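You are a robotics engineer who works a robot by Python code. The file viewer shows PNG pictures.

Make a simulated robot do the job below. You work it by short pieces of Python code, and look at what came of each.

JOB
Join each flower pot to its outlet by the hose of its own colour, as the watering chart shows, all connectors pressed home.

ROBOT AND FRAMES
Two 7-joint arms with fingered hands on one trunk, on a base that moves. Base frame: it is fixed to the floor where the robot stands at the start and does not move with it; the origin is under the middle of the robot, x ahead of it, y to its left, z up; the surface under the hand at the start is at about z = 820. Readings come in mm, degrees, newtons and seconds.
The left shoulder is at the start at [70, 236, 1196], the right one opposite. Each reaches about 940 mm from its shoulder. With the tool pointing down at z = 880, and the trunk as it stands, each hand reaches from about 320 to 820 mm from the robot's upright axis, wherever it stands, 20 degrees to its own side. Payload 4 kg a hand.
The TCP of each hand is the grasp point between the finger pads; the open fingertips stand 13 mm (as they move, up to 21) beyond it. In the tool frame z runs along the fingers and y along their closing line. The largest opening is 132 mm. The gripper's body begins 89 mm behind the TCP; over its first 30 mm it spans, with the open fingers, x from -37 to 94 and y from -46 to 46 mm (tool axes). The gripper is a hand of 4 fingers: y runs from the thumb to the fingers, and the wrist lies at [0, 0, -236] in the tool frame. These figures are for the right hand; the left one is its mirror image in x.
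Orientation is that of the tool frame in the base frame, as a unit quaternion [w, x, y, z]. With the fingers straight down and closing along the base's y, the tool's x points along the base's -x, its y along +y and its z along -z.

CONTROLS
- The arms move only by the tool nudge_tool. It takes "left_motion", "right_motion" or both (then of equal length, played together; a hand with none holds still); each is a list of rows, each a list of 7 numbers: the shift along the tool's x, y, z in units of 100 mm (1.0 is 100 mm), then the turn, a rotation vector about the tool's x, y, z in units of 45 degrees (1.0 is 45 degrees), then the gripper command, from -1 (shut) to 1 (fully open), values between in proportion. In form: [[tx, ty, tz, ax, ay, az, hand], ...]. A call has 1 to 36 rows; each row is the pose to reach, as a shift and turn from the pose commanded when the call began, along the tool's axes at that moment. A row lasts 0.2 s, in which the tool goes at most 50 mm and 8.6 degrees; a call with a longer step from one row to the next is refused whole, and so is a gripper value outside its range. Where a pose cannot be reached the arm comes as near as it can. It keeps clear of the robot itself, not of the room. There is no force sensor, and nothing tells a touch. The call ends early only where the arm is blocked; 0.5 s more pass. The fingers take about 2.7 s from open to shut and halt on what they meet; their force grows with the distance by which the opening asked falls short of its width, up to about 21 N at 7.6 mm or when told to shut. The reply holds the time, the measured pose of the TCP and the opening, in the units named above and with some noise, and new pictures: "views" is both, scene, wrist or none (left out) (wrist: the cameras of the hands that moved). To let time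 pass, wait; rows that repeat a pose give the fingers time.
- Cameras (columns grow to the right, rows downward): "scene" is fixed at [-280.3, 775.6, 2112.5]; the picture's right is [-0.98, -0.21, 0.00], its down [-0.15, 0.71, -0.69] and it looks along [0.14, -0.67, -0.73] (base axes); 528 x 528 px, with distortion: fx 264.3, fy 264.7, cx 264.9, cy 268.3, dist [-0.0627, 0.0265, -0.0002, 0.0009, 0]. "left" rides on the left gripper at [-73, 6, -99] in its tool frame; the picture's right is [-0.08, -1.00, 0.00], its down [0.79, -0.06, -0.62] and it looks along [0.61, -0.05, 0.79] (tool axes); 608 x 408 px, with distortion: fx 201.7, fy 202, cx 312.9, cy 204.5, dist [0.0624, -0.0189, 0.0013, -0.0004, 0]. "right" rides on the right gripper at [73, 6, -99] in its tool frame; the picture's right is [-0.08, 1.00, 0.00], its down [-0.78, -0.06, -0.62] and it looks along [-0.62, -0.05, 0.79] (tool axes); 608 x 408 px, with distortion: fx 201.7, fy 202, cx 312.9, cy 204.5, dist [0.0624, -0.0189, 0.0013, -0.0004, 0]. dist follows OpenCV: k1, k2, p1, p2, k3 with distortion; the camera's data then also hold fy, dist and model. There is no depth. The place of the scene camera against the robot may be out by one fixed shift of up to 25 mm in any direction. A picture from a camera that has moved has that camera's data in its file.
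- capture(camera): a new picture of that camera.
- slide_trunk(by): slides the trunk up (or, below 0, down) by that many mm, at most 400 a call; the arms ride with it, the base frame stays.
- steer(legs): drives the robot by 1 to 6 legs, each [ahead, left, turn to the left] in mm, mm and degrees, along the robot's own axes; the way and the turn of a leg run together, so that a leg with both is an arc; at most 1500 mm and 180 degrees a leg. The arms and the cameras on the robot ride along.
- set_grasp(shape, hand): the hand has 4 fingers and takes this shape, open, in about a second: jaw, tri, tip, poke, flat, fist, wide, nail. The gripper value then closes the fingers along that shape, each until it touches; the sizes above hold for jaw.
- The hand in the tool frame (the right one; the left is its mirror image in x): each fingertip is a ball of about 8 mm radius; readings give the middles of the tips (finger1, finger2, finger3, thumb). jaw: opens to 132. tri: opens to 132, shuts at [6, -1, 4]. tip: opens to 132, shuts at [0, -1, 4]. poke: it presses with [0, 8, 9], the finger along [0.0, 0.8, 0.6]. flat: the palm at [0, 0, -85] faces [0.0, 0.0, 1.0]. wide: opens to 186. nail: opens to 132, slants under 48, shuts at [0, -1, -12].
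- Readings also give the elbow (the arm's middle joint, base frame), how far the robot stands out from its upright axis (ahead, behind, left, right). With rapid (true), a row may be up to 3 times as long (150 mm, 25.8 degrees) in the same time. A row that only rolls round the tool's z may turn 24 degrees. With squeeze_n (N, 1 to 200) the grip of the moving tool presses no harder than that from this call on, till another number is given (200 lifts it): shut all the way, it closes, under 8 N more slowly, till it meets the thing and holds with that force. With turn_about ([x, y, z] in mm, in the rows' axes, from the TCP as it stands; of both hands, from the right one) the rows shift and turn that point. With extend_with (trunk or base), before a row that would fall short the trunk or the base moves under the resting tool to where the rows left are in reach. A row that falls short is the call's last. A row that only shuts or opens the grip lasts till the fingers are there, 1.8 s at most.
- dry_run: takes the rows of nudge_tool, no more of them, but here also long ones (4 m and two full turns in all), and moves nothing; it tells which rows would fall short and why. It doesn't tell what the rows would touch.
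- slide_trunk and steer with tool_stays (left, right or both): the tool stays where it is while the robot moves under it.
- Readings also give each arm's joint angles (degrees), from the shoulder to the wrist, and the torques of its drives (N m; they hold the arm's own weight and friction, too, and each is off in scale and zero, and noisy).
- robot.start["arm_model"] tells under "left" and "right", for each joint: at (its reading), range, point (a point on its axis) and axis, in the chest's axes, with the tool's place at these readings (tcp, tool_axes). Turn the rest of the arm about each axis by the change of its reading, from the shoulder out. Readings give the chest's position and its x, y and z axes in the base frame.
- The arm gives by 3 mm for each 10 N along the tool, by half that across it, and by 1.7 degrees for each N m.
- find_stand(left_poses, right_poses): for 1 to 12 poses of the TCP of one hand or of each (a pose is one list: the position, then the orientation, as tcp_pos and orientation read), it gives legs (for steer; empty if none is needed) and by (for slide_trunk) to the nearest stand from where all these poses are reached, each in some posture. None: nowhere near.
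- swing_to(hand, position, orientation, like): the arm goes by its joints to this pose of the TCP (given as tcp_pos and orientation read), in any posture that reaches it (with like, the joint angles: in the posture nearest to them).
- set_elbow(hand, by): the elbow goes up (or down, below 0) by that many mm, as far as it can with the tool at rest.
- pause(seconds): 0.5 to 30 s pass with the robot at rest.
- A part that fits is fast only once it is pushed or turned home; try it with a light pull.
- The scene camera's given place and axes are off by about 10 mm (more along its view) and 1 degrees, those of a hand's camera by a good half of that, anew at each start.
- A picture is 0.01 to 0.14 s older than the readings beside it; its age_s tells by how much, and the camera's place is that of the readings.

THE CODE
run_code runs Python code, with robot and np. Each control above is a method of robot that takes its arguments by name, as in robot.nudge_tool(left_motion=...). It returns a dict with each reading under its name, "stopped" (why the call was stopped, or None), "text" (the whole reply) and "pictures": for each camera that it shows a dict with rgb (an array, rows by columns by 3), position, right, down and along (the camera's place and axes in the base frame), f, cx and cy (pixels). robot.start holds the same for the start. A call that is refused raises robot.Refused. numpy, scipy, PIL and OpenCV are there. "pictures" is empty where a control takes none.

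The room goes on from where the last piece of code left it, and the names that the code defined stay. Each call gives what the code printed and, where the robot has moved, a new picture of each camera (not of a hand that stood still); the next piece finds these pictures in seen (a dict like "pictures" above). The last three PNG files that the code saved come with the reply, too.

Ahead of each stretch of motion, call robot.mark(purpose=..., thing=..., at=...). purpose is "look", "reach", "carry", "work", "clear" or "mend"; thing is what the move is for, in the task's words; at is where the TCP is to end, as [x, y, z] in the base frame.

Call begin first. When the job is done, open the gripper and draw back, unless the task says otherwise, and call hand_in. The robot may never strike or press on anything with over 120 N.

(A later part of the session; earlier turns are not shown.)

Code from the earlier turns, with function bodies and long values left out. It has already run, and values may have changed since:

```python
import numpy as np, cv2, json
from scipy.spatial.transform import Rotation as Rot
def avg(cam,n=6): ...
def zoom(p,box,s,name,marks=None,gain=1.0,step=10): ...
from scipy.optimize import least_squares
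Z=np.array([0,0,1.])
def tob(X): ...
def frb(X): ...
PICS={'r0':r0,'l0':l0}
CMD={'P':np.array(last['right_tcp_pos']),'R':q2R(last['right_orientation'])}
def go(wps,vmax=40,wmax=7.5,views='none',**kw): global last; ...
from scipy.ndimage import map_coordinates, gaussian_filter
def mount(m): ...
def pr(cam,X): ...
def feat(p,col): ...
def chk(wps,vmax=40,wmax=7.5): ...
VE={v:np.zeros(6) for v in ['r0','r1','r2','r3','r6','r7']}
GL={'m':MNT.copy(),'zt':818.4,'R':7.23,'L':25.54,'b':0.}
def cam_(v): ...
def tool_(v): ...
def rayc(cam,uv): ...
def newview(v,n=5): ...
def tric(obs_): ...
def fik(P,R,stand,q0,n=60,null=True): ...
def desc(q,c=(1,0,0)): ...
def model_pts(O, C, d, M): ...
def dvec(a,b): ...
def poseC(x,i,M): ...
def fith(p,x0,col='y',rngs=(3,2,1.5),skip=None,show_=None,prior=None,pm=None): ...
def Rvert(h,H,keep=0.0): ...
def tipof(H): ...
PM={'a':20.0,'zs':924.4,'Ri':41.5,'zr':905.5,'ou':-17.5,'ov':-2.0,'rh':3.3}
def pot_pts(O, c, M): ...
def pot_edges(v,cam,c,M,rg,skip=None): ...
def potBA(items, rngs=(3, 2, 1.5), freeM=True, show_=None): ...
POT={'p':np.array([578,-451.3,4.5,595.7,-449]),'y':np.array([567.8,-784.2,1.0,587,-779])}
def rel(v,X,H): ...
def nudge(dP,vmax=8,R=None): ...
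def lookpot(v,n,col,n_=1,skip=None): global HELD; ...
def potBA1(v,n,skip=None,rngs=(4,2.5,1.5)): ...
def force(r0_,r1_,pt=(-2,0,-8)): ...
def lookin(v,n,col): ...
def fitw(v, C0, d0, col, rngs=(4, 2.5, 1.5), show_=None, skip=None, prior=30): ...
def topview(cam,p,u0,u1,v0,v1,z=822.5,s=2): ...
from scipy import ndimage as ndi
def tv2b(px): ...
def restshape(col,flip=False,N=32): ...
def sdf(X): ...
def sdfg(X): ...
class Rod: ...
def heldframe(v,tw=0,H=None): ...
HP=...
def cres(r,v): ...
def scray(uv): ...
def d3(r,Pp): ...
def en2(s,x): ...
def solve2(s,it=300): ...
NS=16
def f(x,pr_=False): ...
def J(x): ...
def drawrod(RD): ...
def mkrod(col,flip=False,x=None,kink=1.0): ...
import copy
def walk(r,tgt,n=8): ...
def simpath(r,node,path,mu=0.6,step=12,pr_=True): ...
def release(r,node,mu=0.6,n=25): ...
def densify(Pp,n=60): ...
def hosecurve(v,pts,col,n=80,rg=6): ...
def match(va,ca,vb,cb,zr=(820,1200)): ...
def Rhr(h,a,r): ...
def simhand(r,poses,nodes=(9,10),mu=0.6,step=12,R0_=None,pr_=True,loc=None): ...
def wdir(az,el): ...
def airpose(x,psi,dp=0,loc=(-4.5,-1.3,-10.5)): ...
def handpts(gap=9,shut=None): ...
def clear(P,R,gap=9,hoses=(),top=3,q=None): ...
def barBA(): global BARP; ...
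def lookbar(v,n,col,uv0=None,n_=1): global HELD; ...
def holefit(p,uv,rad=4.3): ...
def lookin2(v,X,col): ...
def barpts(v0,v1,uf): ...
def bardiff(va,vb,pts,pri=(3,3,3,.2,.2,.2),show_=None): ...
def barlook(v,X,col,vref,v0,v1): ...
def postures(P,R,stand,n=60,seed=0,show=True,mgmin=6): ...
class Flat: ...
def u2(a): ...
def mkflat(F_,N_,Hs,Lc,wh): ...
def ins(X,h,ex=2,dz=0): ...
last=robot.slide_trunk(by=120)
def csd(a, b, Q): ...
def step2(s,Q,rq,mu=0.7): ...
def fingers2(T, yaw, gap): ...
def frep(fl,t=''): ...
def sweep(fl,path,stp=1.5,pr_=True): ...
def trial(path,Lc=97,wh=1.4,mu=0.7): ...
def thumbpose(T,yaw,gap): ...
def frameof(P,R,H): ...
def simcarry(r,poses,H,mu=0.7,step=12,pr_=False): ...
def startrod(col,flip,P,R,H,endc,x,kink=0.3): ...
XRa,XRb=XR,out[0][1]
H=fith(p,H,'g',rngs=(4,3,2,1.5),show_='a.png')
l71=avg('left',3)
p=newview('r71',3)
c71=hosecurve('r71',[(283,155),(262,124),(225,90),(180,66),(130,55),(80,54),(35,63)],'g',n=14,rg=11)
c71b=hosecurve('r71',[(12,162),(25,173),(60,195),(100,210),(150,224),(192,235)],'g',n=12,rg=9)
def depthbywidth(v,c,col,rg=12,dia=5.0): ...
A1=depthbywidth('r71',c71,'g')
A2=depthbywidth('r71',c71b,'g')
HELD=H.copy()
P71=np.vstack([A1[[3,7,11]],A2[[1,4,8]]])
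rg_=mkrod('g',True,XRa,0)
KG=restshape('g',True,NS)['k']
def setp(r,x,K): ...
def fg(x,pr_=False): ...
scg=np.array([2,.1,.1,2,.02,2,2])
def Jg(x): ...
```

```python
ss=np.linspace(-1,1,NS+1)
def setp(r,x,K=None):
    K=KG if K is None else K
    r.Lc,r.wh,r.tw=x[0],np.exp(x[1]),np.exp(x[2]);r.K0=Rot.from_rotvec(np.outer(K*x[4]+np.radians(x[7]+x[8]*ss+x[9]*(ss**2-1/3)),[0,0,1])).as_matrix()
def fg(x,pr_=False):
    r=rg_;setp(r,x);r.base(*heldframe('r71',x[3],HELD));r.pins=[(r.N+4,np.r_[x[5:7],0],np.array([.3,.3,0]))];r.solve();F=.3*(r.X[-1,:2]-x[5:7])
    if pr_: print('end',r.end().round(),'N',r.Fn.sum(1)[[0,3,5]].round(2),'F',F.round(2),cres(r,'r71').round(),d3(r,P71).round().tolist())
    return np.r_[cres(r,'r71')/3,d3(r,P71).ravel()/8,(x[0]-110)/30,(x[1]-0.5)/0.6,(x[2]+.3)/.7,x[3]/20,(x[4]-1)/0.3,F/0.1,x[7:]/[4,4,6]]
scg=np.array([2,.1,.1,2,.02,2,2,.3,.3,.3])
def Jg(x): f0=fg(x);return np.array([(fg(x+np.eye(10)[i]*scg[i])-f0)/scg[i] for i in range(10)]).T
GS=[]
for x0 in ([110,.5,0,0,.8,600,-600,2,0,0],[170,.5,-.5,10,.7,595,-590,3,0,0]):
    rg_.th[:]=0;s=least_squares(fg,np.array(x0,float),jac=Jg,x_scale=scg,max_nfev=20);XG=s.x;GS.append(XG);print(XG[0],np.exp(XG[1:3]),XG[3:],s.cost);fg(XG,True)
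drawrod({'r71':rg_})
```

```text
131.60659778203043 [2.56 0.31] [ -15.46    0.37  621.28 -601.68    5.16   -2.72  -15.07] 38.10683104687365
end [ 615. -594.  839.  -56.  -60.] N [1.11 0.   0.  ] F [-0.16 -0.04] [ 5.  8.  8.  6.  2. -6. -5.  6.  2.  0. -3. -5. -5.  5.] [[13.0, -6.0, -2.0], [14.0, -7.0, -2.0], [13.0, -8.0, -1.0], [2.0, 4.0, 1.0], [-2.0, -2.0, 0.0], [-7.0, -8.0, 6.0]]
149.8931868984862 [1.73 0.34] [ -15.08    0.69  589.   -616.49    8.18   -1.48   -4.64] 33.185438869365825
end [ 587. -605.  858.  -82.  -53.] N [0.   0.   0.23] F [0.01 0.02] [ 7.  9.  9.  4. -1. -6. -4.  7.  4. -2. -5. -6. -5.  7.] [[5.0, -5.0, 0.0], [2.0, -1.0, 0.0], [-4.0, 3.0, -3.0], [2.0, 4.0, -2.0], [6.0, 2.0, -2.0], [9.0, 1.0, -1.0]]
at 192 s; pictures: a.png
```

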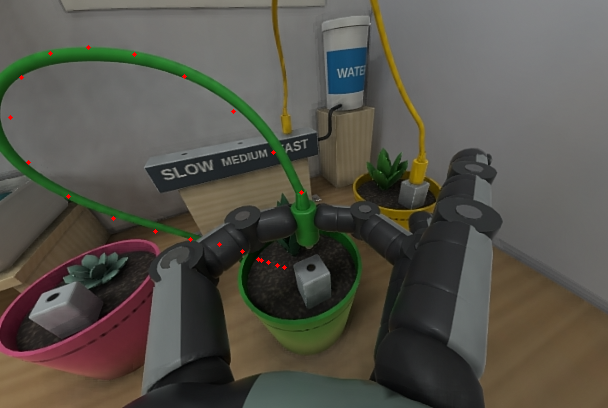

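```python
def grasp_ok(e,hoses=(),psis=(-30,-20,-10,0)):
    best=None
    for psi in psis:
        for dp in (0,10):
            P,R=airpose(e,psi,dp);c=clear(P,R,22,hoses,top=1)[0]
            if best is None or c[1]>best[0]: best=(c[1],c[0],psi,dp)
    return best
for h in (-25,5):
  Pt,Rt=ins(frb((510,-626.5,924.1)),h,ex=0,dz=-9)
  for x in GS:
    print('h',h,'model',x[0].round())
    for path in ([(570,-540),(500,-520),(460,-510),(430,-490),(420,-440)],[(570,-540),(500,-520),(450,-560),(410,-560),(400,-620)]):
        r=copy.deepcopy(rg_);setp(r,x);C,F=frameof(Pt,Rt,HELD);r.base(C,F@Rot.from_euler('x',x[3],degrees=True).as_matrix());r.solve()
        for t in path:
            mu=walk(r,t,4);e=r.end()
            if t[0]<500: print('  ',t,'mu %.2f'%mu,'N',r.Fn.sum(1)[[0,3,5]].round(2),'end',e.round(),'mid',r.X[8].round(),grasp_ok(e))
```

```text
h -25 model 132.0
   (460, -510) mu 0.11 N [1.27 0.   0.  ] end [ 474. -513.  835.  168.  -43.] mid [ 613. -517.  993.] (9, 'bench', -10, 0)
   (430, -490) mu 0.21 N [1.16 0.   0.  ] end [ 445. -494.  835.  166.  -41.] mid [ 590. -497.  988.] (9, 'bench', -10, 0)
   (420, -440) mu 0.39 N [1.07 0.   0.  ] end [ 434. -449.  834.  150.  -39.] mid [ 574. -485.  989.] (8, 'bench', -10, 0)
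   (450, -560) mu 0.08 N [1.26 0.   0.  ] end [ 464. -557.  835. -167.  -42.] mid [ 600. -507.  987.] (4, 'gpot', -20, 0)
   (410, -560) mu 0.22 N [1.12 0.   0.  ] end [ 426. -555.  834. -162.  -38.] mid [ 563. -486.  977.] (8, 'bench', -10, 0)
   (400, -620) mu 0.44 N [0.99 0.   0.  ] end [ 413. -608.  833. -136.  -34.] mid [ 517. -478.  963.] (7, 'bench', -10, 0)
h -25 model 150.0
   (460, -510) mu 8.42 N [0.05 0.   0.  ] end [ 475. -514.  836.  170.  -42.] mid [ 604. -503.  997.] (10, 'bench', -10, 0)
   (430, -490) mu 620.23 N [0. 0. 0.] end [ 447. -495.  841.  166.  -36.] mid [ 589. -493.  989.] (15, 'bench', -10, 0)
   (420, -440) mu 954.24 N [0. 0. 0.] end [ 437. -451.  847.  150.  -30.] mid [ 583. -490.  983.] (21, 'bench', -10, 0)
   (450, -560) mu 346.31 N [0. 0. 0.] end [ 466. -556.  843. -165.  -39.] mid [ 593. -495.  996.] (2, 'gpot', -30, 0)
   (410, -560) mu 649.73 N [0. 0. 0.] end [ 428. -555.  855. -164.  -31.] mid [ 569. -483.  990.] (19, 'gpot', -20, 0)
   (400, -620) mu 1043.44 N [0. 0. 0.] end [ 417. -606.  877. -141.  -22.] mid [ 538. -477.  986.] (28, 'gpot', -30, 0)
h 5 model 132.0
   (460, -510) mu 0.12 N [1.42 0.   0.  ] end [ 472. -512.  837.  173.  -50.] mid [ 590. -501. 1011.] (11, 'bench', -10, 10)
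   (430, -490) mu 0.14 N [1.29 0.   0.  ] end [ 444. -494.  836.  168.  -46.] mid [ 572. -489. 1003.] (10, 'bench', -10, 10)
   (420, -440) mu 0.28 N [1.18 0.   0.  ] end [ 433. -449.  835.  148.  -43.] mid [ 559. -481. 1003.] (9, 'bench', -10, 0)
   (450, -560) mu 0.10 N [1.43 0.   0.  ] end [ 462. -555.  836. -157.  -49.] mid [ 568. -490. 1004.] (2, 'bench', -30, 0)
   (410, -560) mu 0.10 N [1.27 0.   0.  ] end [ 424. -555.  835. -157.  -43.] mid [ 541. -480.  992.] (9, 'bench', -10, 0)
   (400, -620) mu 0.19 N [1.14 0.   0.  ] end [ 411. -608.  834. -130.  -39.] mid [ 492. -478.  977.] (3, 'bench', -20, 0)
h 5 model 150.0
   (460, -510) mu 1.25 N [0.32 0.   0.  ] end [ 472. -512.  838.  177.  -51.] mid [ 568. -486. 1018.] (8, 'bench', -20, 0)
   (430, -490) mu 2.55 N [0.19 0.   0.  ] end [ 444. -494.  836.  169.  -44.] mid [ 560. -481. 1004.] (10, 'bench', -10, 0)
   (420, -440) mu 13.01 N [0.06 0.   0.  ] end [ 434. -451.  835.  149.  -37.] mid [ 559. -480.  991.] (9, 'bench', -10, 0)
   (450, -560) mu 1.25 N [0.18 0.   0.  ] end [ 462. -554.  838. -150.  -49.] mid [ 545. -475. 1012.] (-7, 'gpot', -30, 0)
   (410, -560) mu 14.96 N [0.02 0.   0.  ] end [ 424. -554.  836. -155.  -42.] mid [ 526. -472.  997.] (10, 'gpot', -10, 0)
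   (400, -620) mu 599.55 N [0. 0. 0.] end [ 413. -606.  854. -131.  -32.] mid [ 494. -473.  991.] (14, 'gpot', -30, 0)
at 192 s; pictures: none, as the robot has not moved
```

```python
def simcarry2(r,poses,H,tw,mu=0.5,step=12,pr_=True):
    Tw=Rot.from_euler('x',tw,degrees=True).as_matrix()
    for (Pa,Ra),(Pb,Rb) in zip(poses,poses[1:]):
        w=Rot.from_matrix(Rb@Ra.T).as_rotvec();n=max(1,int(np.linalg.norm(Pb-Pa)/step),int(np.degrees(np.linalg.norm(w))/5))
        for f_ in np.linspace(0,1,n+1)[1:]:
            X0=r.X.copy();C,F=frameof(Pa+(Pb-Pa)*f_,Rot.from_rotvec(w*f_).as_matrix()@Ra,H);r.base(C,F@Tw);r.pins=[]
            for k in range(2): r.anch=(X0,r.Fn.copy(),r.Ng.copy(),mu);r.solve(120)
            r.anch=None
        if pr_: print('  ',tob(Pb).round(),'end',r.end().round(),'N',r.Fn.sum(1)[[0,3,5]].round(1),'mid',r.X[8].round())
    return r
P71h,R71h=tool_('r71');hh=5
Pt,Rt=ins(frb((510,-626.5,924.1)),hh,ex=0,dz=22)
poses=[(P71h,R71h),(frb((495,-605,1050)),Rvert(-15,HELD)),(frb((430,-570,1075)),Rvert(5,HELD)),(frb((400,-560,1060)),Rvert(12,HELD)),(frb((405,-562,985)),Rvert(12,HELD)),(frb((460,-595,972)),Rvert(8,HELD)),(Pt,Rt),(Pt-Z*31,Rt)]
xy=np.r_[XRa[0],XRa[1],XRa[2],-10,0.75,0,0,2,0,0]
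for x in (GS[0],GS[1],xy):
    print(x[0]);r=copy.deepcopy(rg_);setp(r,x);r.base(*heldframe('r71',x[3],HELD));r.pins=[(r.N+4,np.r_[605,-605,0],np.array([.3,.3,0]))];r.solve();simcarry2(r,poses,HELD,x[3])
q=np.array(last['right_joint angles']);st=(np.array(last['chest position']),last['robot x, y, heading'][2])
for P,R in poses: q,e,mg,_=fik(P,R,st,q);print(desc(q),round(mg),clear(P,R,9,q=q,top=1))
```

```text
131.60659778203043
   [ 495. -605. 1050.] end [ 536. -535.  842. -110.  -83.] N [0.1 0.  0. ] mid [ 570. -474. 1048.]
   [ 430. -570. 1075.] end [ 435. -486.  863. -100.  -85.] N [0. 0. 0.] mid [ 447. -420. 1069.]
   [ 400. -560. 1060.] end [ 394. -476.  848.  -93.  -85.] N [0. 0. 0.] mid [ 399. -409. 1054.]
   [ 405. -562.  985.] end [ 395. -474.  841. -105.  -79.] N [1.2 0.  0. ] mid [ 406. -411. 1045.]
   [ 460. -595.  972.] end [ 404. -478.  839.  177.  -61.] N [1.2 0.  0. ] mid [ 494. -449. 1030.]
   [ 518. -627.  973.] end [ 406. -481.  838.  163.  -53.] N [1. 0. 0.] mid [ 513. -470. 1023.]
   [ 518. -627.  942.] end [ 409. -482.  835.  166.  -42.] N [1.2 0.  0. ] mid [ 545. -477.  998.]
149.8931868984862
   [ 495. -605. 1050.] end [ 502. -571.  944. -120.  -48.] N [0. 0. 0.] mid [ 564. -465. 1116.]
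   [ 430. -570. 1075.] end [ 425. -536.  969. -100.  -48.] N [0. 0. 0.] mid [ 447. -414. 1141.]
   [ 400. -560. 1060.] end [ 391. -527.  954.  -93.  -48.] N [0. 0. 0.] mid [ 398. -404. 1126.]
   [ 405. -562.  985.] end [ 396. -529.  879.  -93.  -48.] N [0. 0. 0.] mid [ 403. -406. 1051.]
   [ 460. -595.  972.] end [ 453. -561.  866.  -97.  -48.] N [0. 0. 0.] mid [ 469. -439. 1038.]
   [ 518. -627.  973.] end [ 497. -587.  866. -110.  -49.] N [0. 0. 0.] mid [ 531. -471. 1039.]
   [ 518. -627.  942.] end [ 500. -590.  838. -108.  -48.] N [0. 0. 0.] mid [ 531. -471. 1010.]
97.48743768079342
   [ 495. -605. 1050.] end [ 579. -571.  841.  -91.  -71.] N [0.3 0.  0. ] mid [ 604. -486. 1039.]
   [ 430. -570. 1075.] end [ 438. -482.  842.  -89.  -79.] N [0. 0. 0.] mid [ 442. -409. 1047.]
   [ 400. -560. 1060.] end [ 435. -481.  842.  -68.  -75.] N [0.2 0.  0. ] mid [ 423. -400. 1043.]
   [ 405. -562.  985.] end [ 432. -479.  840.  -51.  -63.] N [0.9 0.  0. ] mid [ 384. -395. 1032.]
   [ 460. -595.  972.] end [ 442. -483.  841. -143.  -74.] N [1. 0. 0.] mid [ 481. -434. 1046.]
   [ 518. -627.  973.] end [ 448. -486.  839.  178.  -57.] N [0.9 0.  0. ] mid [ 544. -463. 1028.]
   [ 518. -627.  942.] end [ 451. -488.  836.  174.  -44.] N [1. 0. 0.] mid [ 578. -478. 1005.]
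[-23.   0.  42.  95.  -4.  16. 105.] tcp [ 515. -632.  976.] z az -25 el 3 pin az -22 el -87 elbow [  14. -340. 1063.] j5 [ 235. -493.  979.] j6 [ 302. -531.  963.] 23 [('gplant', 31, [0, -14, -13])]
[-26.  -3.  54. 110. -25.   9. 109.] tcp [ 494. -605. 1049.] z az -15 el 2 pin az 7 el -88 elbow [ -13. -327. 1071.] j5 [ 192. -520. 1050.] j6 [ 266. -544. 1041.] 20 [('gplant', 102, [-23, 78, 4])]
[-32.  -0.  68. 110. -53.  23. 113.] tcp [ 429. -570. 1074.] z az 5 el 2 pin az 28 el -88 elbow [ -44. -356. 1090.] j5 [ 120. -586. 1092.] j6 [ 194. -591. 1066.] 23 [('gsock', 133, [-23, 78, 4])]
[-37.   4.  67. 105. -57.  32. 110.] tcp [ 399. -560. 1059.] z az 12 el 2 pin az 36 el -88 elbow [ -65. -382. 1109.] j5 [  99. -610. 1088.] j6 [ 168. -609. 1051.] 27 [('gsock', 130, [-23, 78, 4])]
[-36.   8.  58.  90. -55.  38.  99.] tcp [ 404. -562.  984.] z az 12 el 2 pin az 36 el -88 elbow [ -51. -402. 1107.] j5 [ 109. -618. 1021.] j6 [ 173. -611.  976.] 29 [('gpot', 67, [-23, 78, 4])]
[-28.  12.  57.  83. -51.  34.  99.] tcp [ 459. -595.  971.] z az 8 el 2 pin az 31 el -88 elbow [  -5. -418. 1089.] j5 [ 158. -631. 1004.] j6 [ 225. -628.  963.] 33 [('gpot', 38, [-23, 78, 4])]
[-20.  16.  56.  75. -49.  31.  98.] tcp [ 517. -627.  972.] z az 5 el 3 pin az 15 el -87 elbow [  46. -436. 1081.] j5 [ 212. -648.  997.] j6 [ 282. -648.  960.] 35 [('gplant', 32, [0, 11, -12])]
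[-19.  19.  52.  68. -48.  35.  95.] tcp [ 517. -627.  941.] z az 5 el 3 pin az 15 el -87 elbow [  56. -446. 1083.] j5 [ 215. -650.  971.] j6 [ 282. -648.  929.] 36 [('gsock', 10, [0, 11, -12])]
at 192 s; pictures: none, as the robot has not moved
```

```python
w=[(frb((497,-608,1045)),Rvert(-15,HELD),-1),(frb((445,-575,1075)),Rvert(2,HELD),-1),(frb((420,-562,1062)),Rvert(10,HELD),-1)]
r=chk(w,20,4)
if 'every row is in reach' in r['text']:
    robot.mark(purpose='carry',thing='green hose, laying its free end on the clear bench',at=frb((420,-562,985)).round().tolist())
    go(w,vmax=18,wmax=4);p=newview('r72',1);zoom(p,(0,0,608,408),2,'a.png',gain=1.4,step=20)
```

```text
10 rows: every row is in reach
stop None t 194.8 tcp [ 420.2 -562.5 1063.1] gap 9.6 q [-43.7, 7.4, 56.7, 107.6, -38.7, 32.6, 117.4] tau [-5.36, 8.77, 6.81, 6.16, 0.51, 0.77, -0.1] elb [ -90. -407. 1131.] chest z 1392.7
  err [ 0.18 -0.5   1.1 ] [ 0.   -0.07 -0.35]
at 195 s; pictures: scene, right, a.png
```

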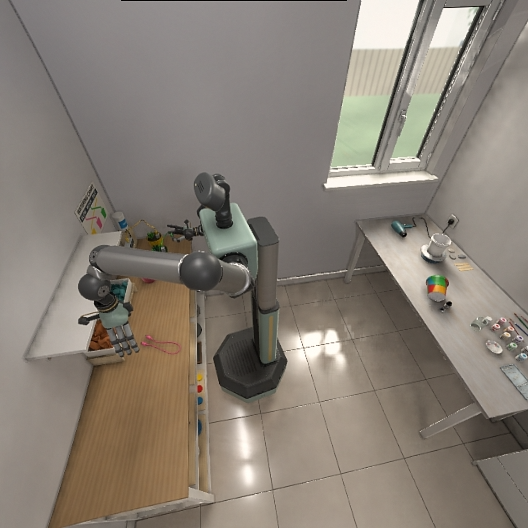

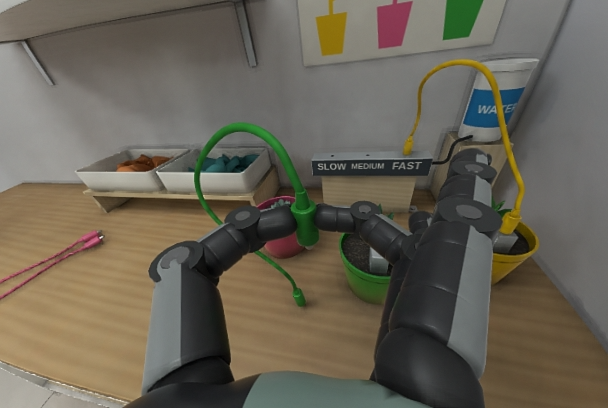

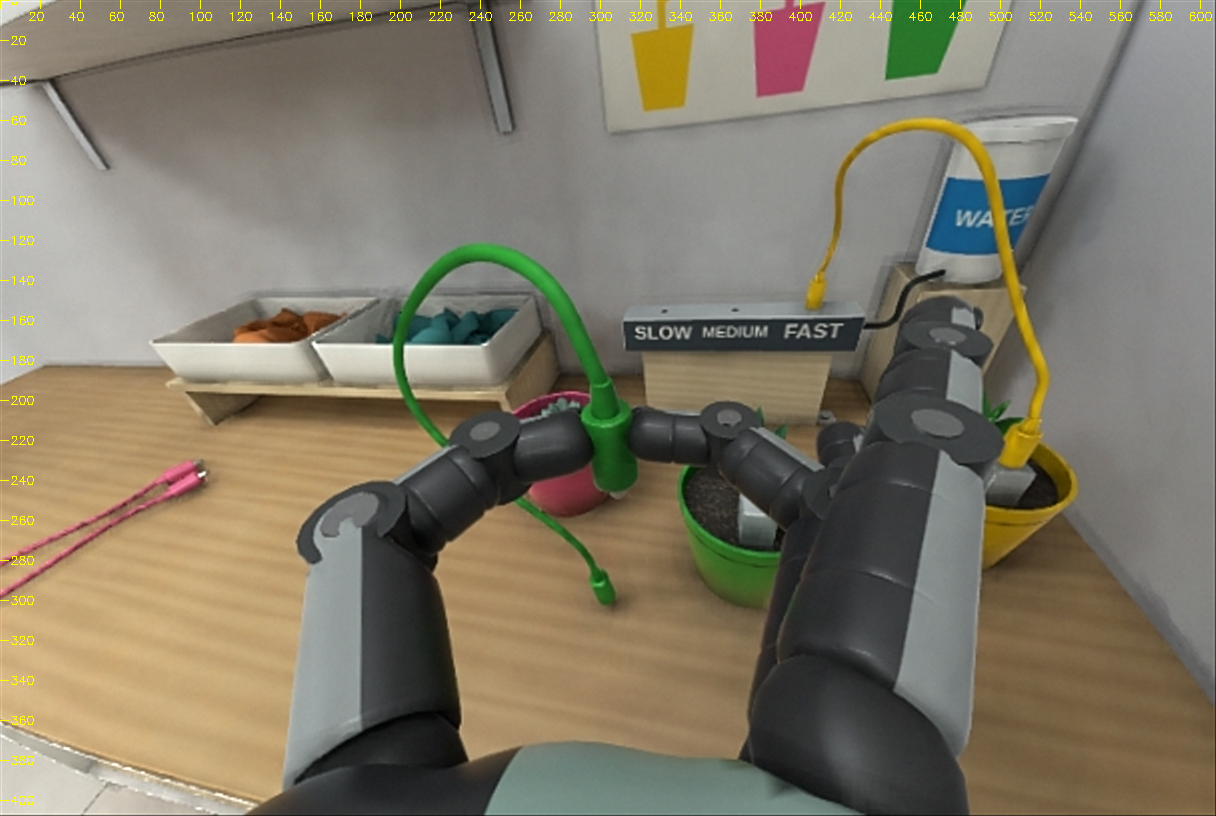

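```python
p=newview('r72',2);c=cam_('r72');o,d=rayc(c,(302,294))
for z in (840,860,880,900): X=o+d*(z-o[2])/d[2];print(tob(X).round(),(14.3*202/((X-o)@c[1][:,2])).round(1))
x72=fitw('r72',tob(o+d*(860-o[2])/d[2]),(-120,-75),'g',rngs=(3,2,1.5),show_='a.png')
l=avg('left',2);zoom(l,(500,60,608,200),7,'b.png',gain=1.4)
```

```text
[ 487. -516.  840.] 9.0
[ 476. -521.  860.] 9.7
[ 465. -526.  880.] 10.4
[ 454. -531.  900.] 11.3
free [ 475.65 -521.14  860.   -120.    -75.  ] sd [30. 30. 30. 30. 30.] [0 0 0 0 0 0] rms 0.00
at 198 s; pictures: a.png, b.png
```

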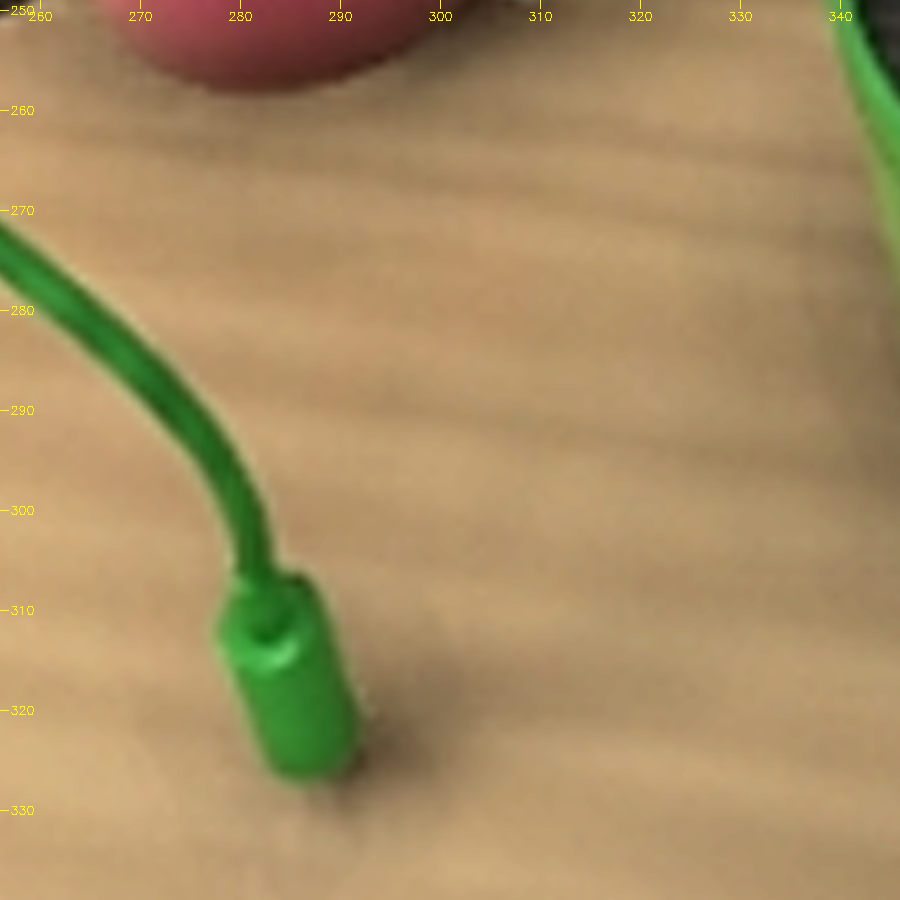

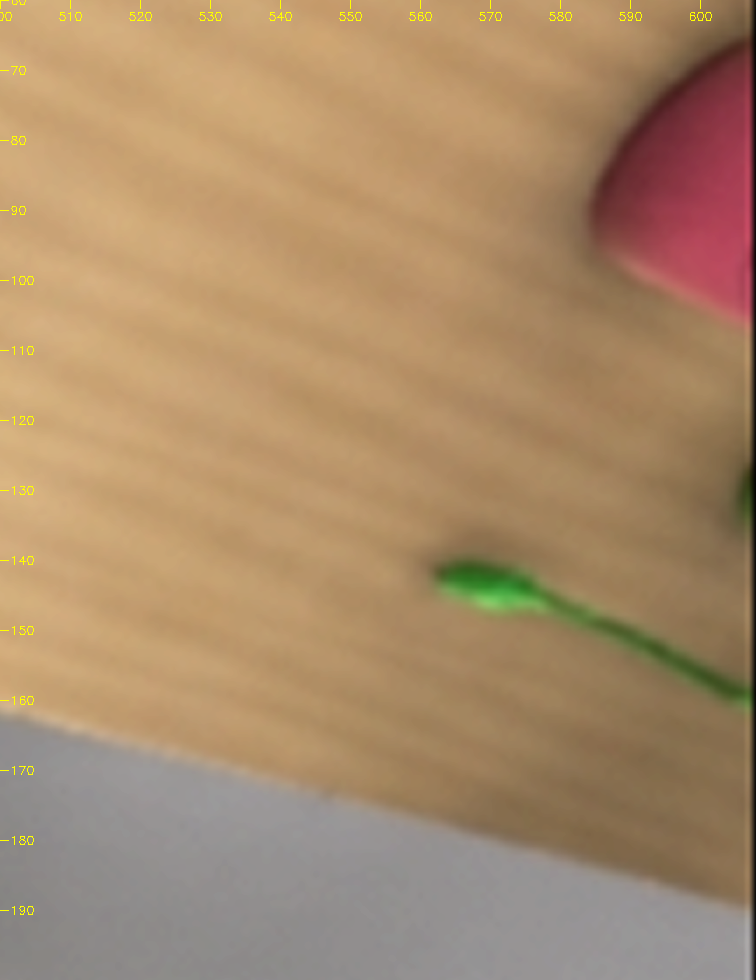

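```python
p=newview('r72',3);c=cam_('r72');X,e=tric([('r72',(285,317)),(l,(569.5,143.5))]);print(tob(X),e)
o,d=rayc(c,(285,317));x72=fitw('r72',tob(o+d*(845-o[2])/d[2]),(-120,-80),'g',rngs=(3,2,1.5),show_='a.png')
zoom(p,(150,100,400,350),4,'b.png',gain=1.4)
```

```text
[ 449.15 -498.9   839.19] [1.4, 1.4]
free [ 451.54 -498.77  839.05 -138.53  -77.83] sd [1.22 0.88 2.94 2.25 1.12] [28 13  8  0  6  9] rms 0.63
at 198 s; pictures: a.png, b.png
```

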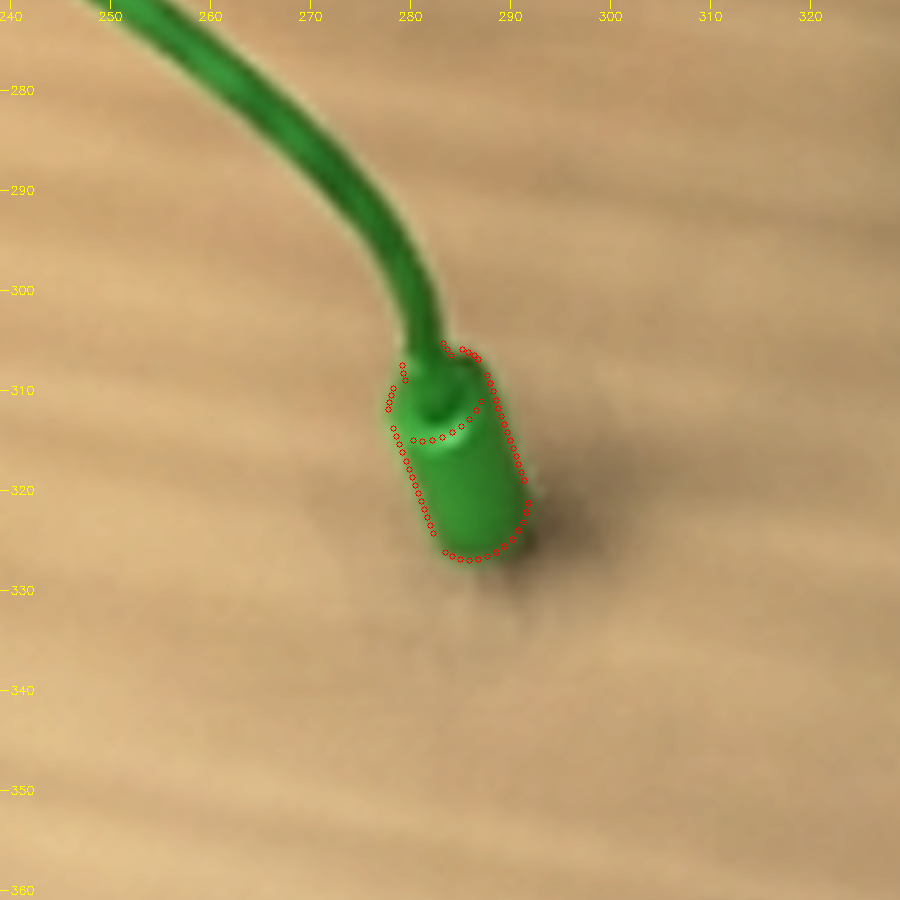

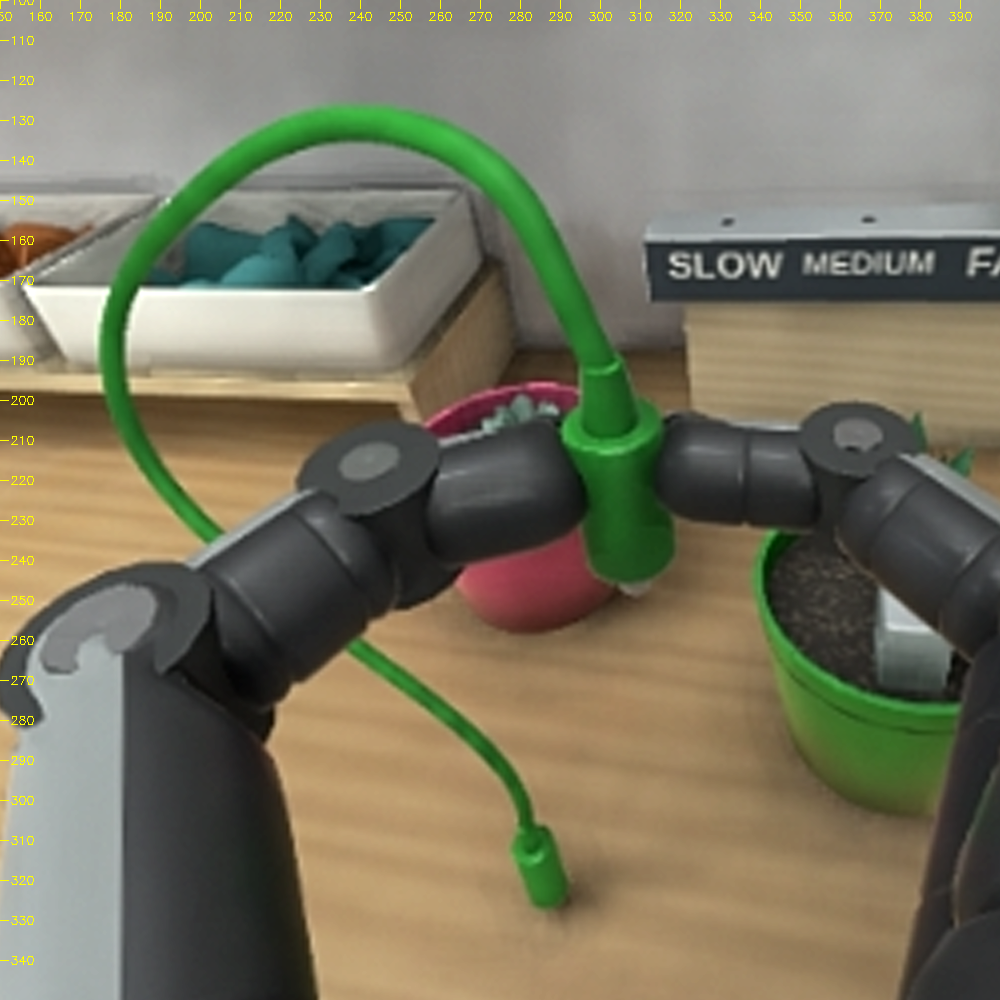

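```python
HELD=fith(p,HELD,'g',rngs=(2,1.5))
HP['r72']=[(292,165),(280,146),(260,134),(237,131),(210,141),(188,160),(178,190),(185,214),(201,233),(239,263),(260,279),(276,294)]
rg2=copy.deepcopy(rg_);RDg={'r71':rg_,'r72':rg2}
def fg(x,pr_=False):
    o=[]
    for v,r in RDg.items():
        setp(r,x);r.base(*heldframe(v,x[3],HELD));pin=x[5:7] if v=='r71' else np.array([448.5,-501.5]);r.pins=[(r.N+4,np.r_[pin,0],np.array([.3,.3,0]))];r.solve();F=.3*(r.X[-1,:2]-pin);e=r.end()
        if pr_: print(v,'end',e.round(),'N',r.Fn.sum(1)[[0,3,5]].round(2),'F',F.round(2),cres(r,v).round())
        o+=[cres(r,v)/4,F/(0.03+0.3*r.Fn[0].sum())]+([d3(r,P71).ravel()/10] if v=='r71' else [[(e[2]-841)/3,(e[4]+78)/6]])
    return np.concatenate(o+[[(x[0]-110)/30,(x[1]-0.5)/0.6,(x[2]+.3)/.7,x[3]/40,(x[4]-1)/0.3],x[7:]/[4,4,6]])
x0=GS[0].copy();x0[3]=-30
for r in RDg.values(): setp(r,x0);r.th[:]=0
s=least_squares(fg,x0,jac=Jg,x_scale=scg,max_nfev=15);XG=s.x;print(XG[0],np.exp(XG[1:3]),XG[3:],s.cost);fg(XG,True);drawrod(RDg)
P72,R72=tool_('r72')
for hh in (5,25):
  for mu in (0.25,0.6):
    Pt,Rt=ins(frb((510,-626.5,924.1)),hh,ex=0,dz=22)
    r=simcarry2(copy.deepcopy(rg2),[(P72,R72),(frb((420,-560,985)),Rvert(10+hh*.3,HELD)),(frb((465,-595,972)),Rvert(hh,HELD)),(Pt,Rt),(Pt-Z*31,Rt)],HELD,XG[3],mu=mu,pr_=False);e=r.end();print(hh,mu,e.round(),r.X[8].round(),grasp_ok(e))
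```

```text
held [ -3.93  -0.16 -11.42 183.29   1.33] sd [0.44 0.07 0.44 0.45 0.19] tip [-26.1    0.35 -12.7 ] n [ 9 13  6  9  6  9] rms 0.61
138.45558581222508 [2.93 0.39] [ -30.2     0.51  630.12 -573.57    6.64   -9.4    -9.68] 57.7485695943865
r71 end [ 622. -573.  839.  -13.  -64.] N [1.86 0.   0.  ] F [-0.08 -0.43] [ 5.  9.  9.  7.  4. -1. -4.  5.  3. -0. -2. -4. -4. -1.]
r72 end [ 447. -502.  842.  -10.  -87.] N [0.19 0.   0.  ] F [-0.11 -0.11] [  9.  11.   9.  -2. -19. -16.   2.   9.   8.   2.  -2.  -4.]
5 0.25 [ 434. -566.  834. -174.  -38.] [ 601. -507.  947.] (8, 'bench', -10, 0)
5 0.6 [ 461. -510.  834.  152.  -40.] [ 627. -528.  960.] (8, 'bench', -10, 0)
25 0.25 [ 429. -599.  834. -151.  -40.] [ 558. -483.  952.] (8, 'bench', -10, 0)
25 0.6 [ 460. -509.  835.  153.  -44.] [ 609. -509.  981.] (9, 'bench', -10, 10)
at 198 s; pictures: a.png
```

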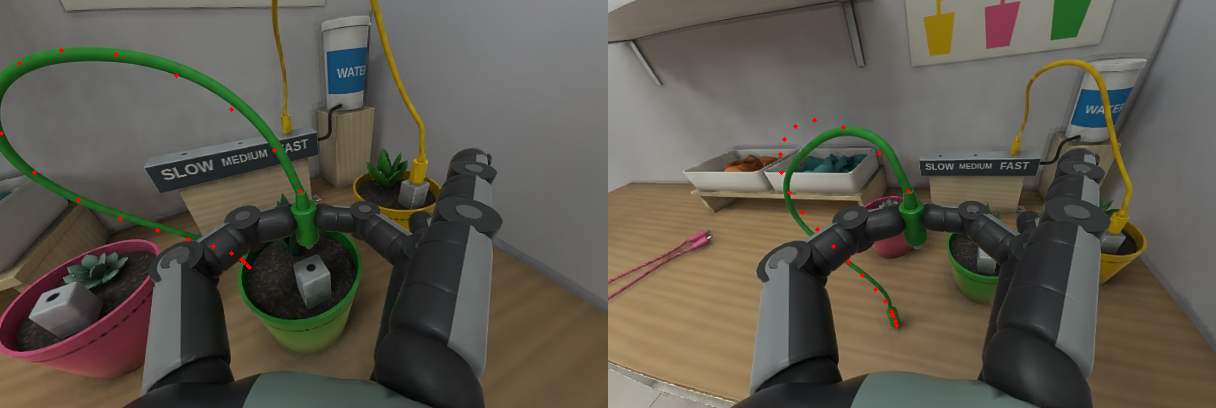

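```python
Rt=Rvert(12,HELD);Pt=frb((510,-626.5,924.1))+Z*20-Rt@tipof(HELD)
w=[(frb((420,-560,1020)),Rt,-1),(frb((424,-562,985)),Rt,-1),(frb((465,-594,970)),Rt,-1),(Pt,Rt,-1)]
for P,R,g in w: print(clear(P,R,9))
r=chk(w,16,4)
if 'every row is in reach' in r['text']:
    robot.mark(purpose='carry',thing='green connector to the green pot',at=Pt.round().tolist())
    go(w,vmax=16,wmax=4);p=newview('r73',1);zoom(p,(0,0,608,408),2,'c.png',gain=1.4,step=20)
```

```text
[('gsock', 85, [-23, 78, 4]), ('gpot', 87, [-23, 78, 4]), ('gplant', 96, [-23, 78, 4])]
[('gpot', 55, [-23, 78, 4]), ('gsock', 58, [-23, 78, 4]), ('gplant', 81, [-23, 78, 4])]
[('gsock', 33, [-23, 78, 4]), ('gpot', 33, [-23, 78, 4]), ('gplant', 54, [-23, 78, 4])]
[('gplant', 26, [0, 11, -12]), ('gpot', 33, [-23, 62, -31]), ('gsock', 38, [0, 11, -12])]
13 rows: every row is in reach
stop None t 201.4 tcp [ 521.4 -624.   970.7] gap 8.4 q [-26.6, 26.3, 43.8, 71.8, -38.4, 42.2, 107.7] tau [-0.75, 14.17, 6.24, 6.22, 0.16, 0.83, -0.12] elb [  37. -486. 1112.] chest z 1391.8
  err [ 0.41  0.48 -0.19] [-0.06  0.15 -0.4 ]
at 202 s; pictures: scene, right, c.png
```

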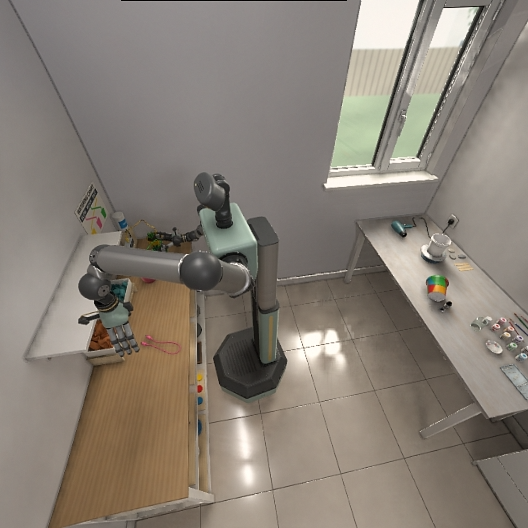

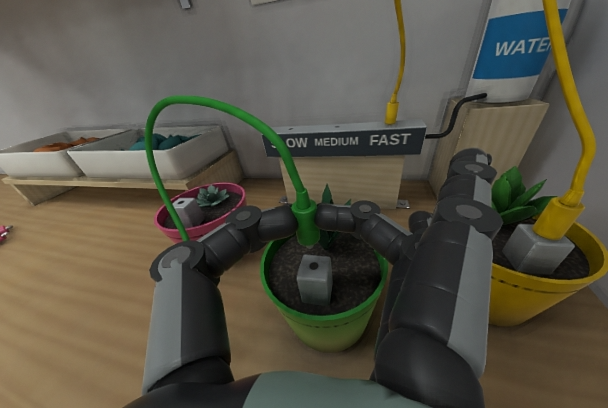

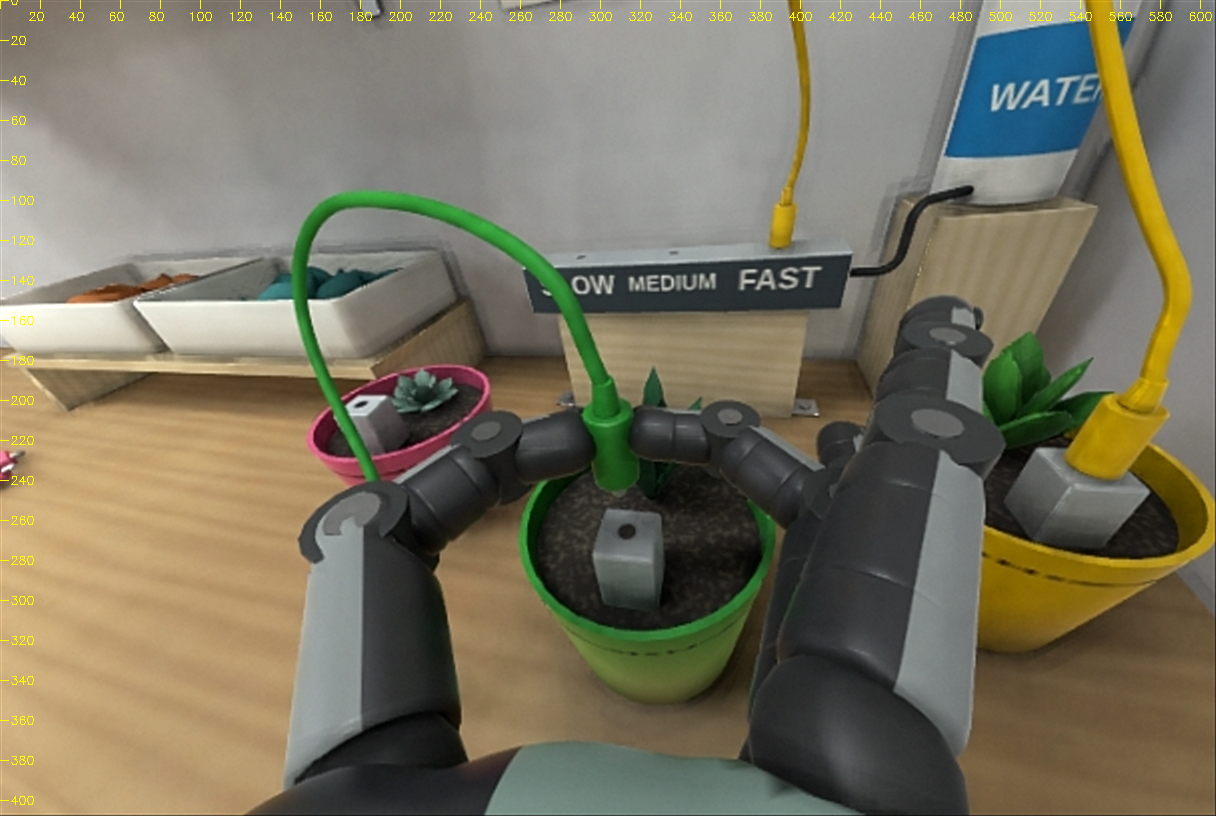

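```python
l=avg('left',2);zoom(l,(500,60,608,200),6,'c.png',gain=1.4)
p=newview('r73',3);HELD=fith(p,HELD+[0,0,1.5,0,0],'g',rngs=(3,2,1.5),show_='a.png')
mt=mount(GL['m']);cc=pr(mt,[HELD[:3],tipof(HELD),HELD[:3]+dvec(*HELD[3:])*13])
sk=lambda uv,K:(np.linalg.norm(uv-cc[1],axis=1)<6.5)|(np.linalg.norm(uv-cc[2],axis=1)<14)|(uv[:,1]<248)
VE['r71']=np.zeros(6)
potBA([('r48','g',lambda uv,K:(uv[:,1]<125)&(K==2)),('r71','g',sk),('r73','g',sk)],freeM=False,show_={'r73':'b.png'})
d=rel('r73',frb([*POT['g'][:2],PM['zs']]),HELD);print('hole - tip',d)
```

```text
held [ -4.98   0.16  -9.87 183.6    1.15] sd [0.46 0.08 0.49 0.42 0.22] tip [-27.14   0.61 -11.27] n [7 4 7 9 6 9] rms 0.58
{'a': (20.92, 0.0), 'zs': (924.13, 0.0), 'Ri': (51.62, 0.0), 'zr': (904.48, 0.0), 'ou': (-17.5, 0.0), 'ov': (-2.0, 0.0), 'rh': (3.28, 0.0)} rms 0.87
{'g': array([ 510.41, -626.71,    1.19,  538.31, -626.12])}
{'r48': array([ 0.42, -0.02,  0.61,  0.17, -0.04, -0.04]), 'r71': array([-0.08,  0.41, -0.23,  0.02, -0.03, -0.09]), 'r73': array([-0.29, -0.44, -0.16,  0.  , -0.01,  0.09])} [52, 58, 55]
hole - tip [ -0.68  -0.8  -18.47]
at 202 s; pictures: c.png, a.png, b.png
```

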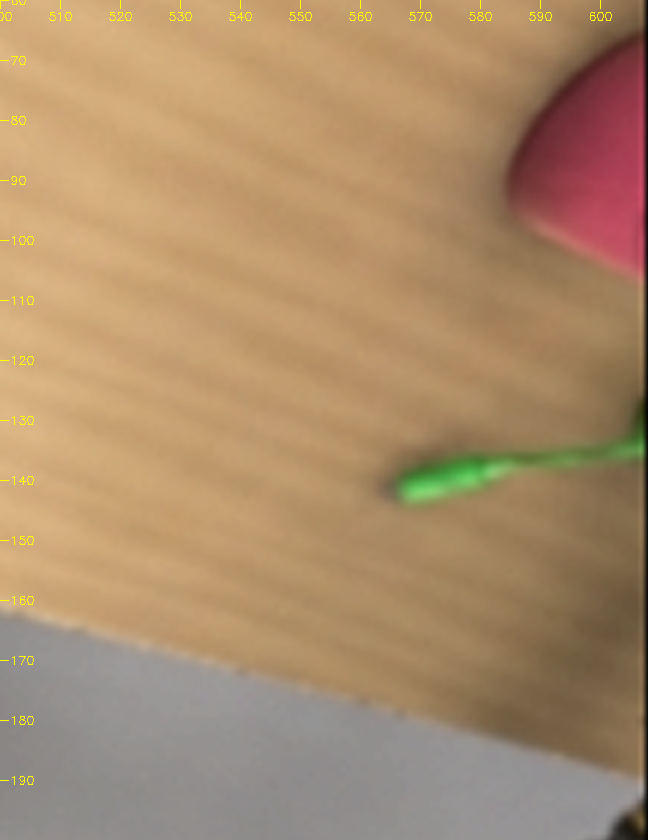

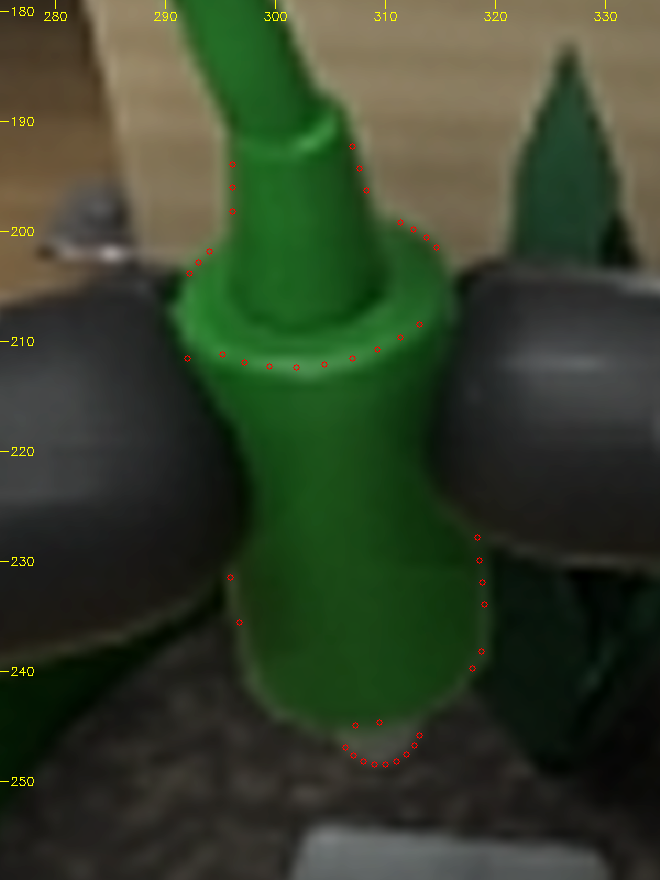

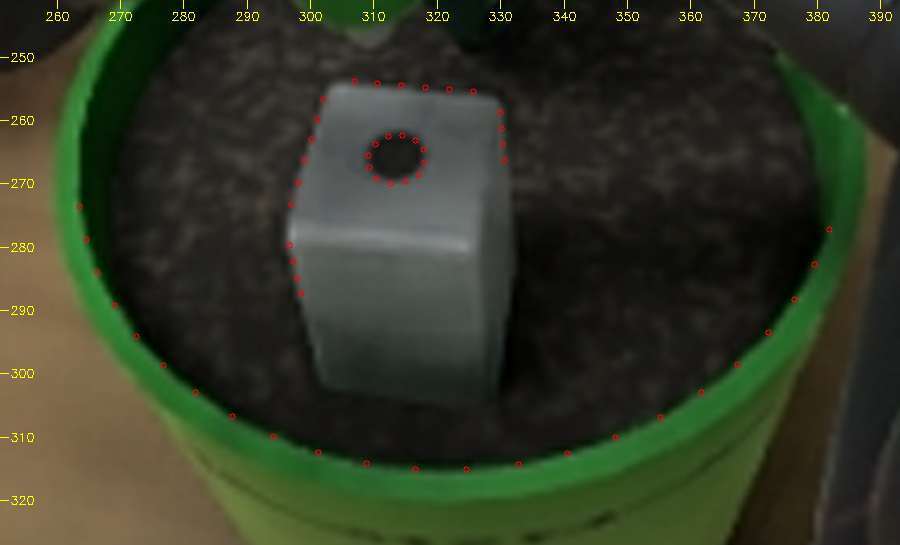

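```python
HELD=HELD+[-0.5,0,0.65,0,0];Xh=frb([*POT['g'][:2],PM['zs']]);d=rel('r73',Xh,HELD);print(d)
robot.mark(purpose='work',thing='green connector into the green pot',at=(CMD['P']+frb(d)-Z*9).round().tolist())
nudge(frb(d+[0,0,5.5]),vmax=7);r_free=last
p=newview('r74',3);H=fith(p,HELD,'g',rngs=(2,1.5),prior=[0.5,1,0.5,3,3],show_='a.png');HELD=H;potBA1('r74','g');d=rel('r74',Xh,HELD);print('hole - tip',d)
```

```text
[ -1.34  -0.94 -18.01]
stop None t 202.4 tcp [ 519.  -625.9  955.7] gap 8.4 q [-25.8, 27.2, 42.1, 68.3, -38.2, 44.5, 106.3] tau [-0.3, 14.6, 6.33, 6.38, 0.14, 0.98, -0.15] elb [  42. -492. 1113.] chest z 1391.8
  err [-0.6  -0.5  -2.68] [ 0.02  0.14 -0.32]
held [ -5.18   0.05  -9.66 183.86   0.93] sd [0.34 0.07 0.36 0.36 0.22] tip [-27.34   0.41 -11.15] n [7 4 7 8 6 9] rms 0.66
view err [-0.2  -0.41 -1.23  0.01 -0.    0.09] [12  4 22] rms 0.81
hole - tip [ 0.65  0.31 -3.87]
at 202 s; pictures: scene, right, a.png, b.png
```

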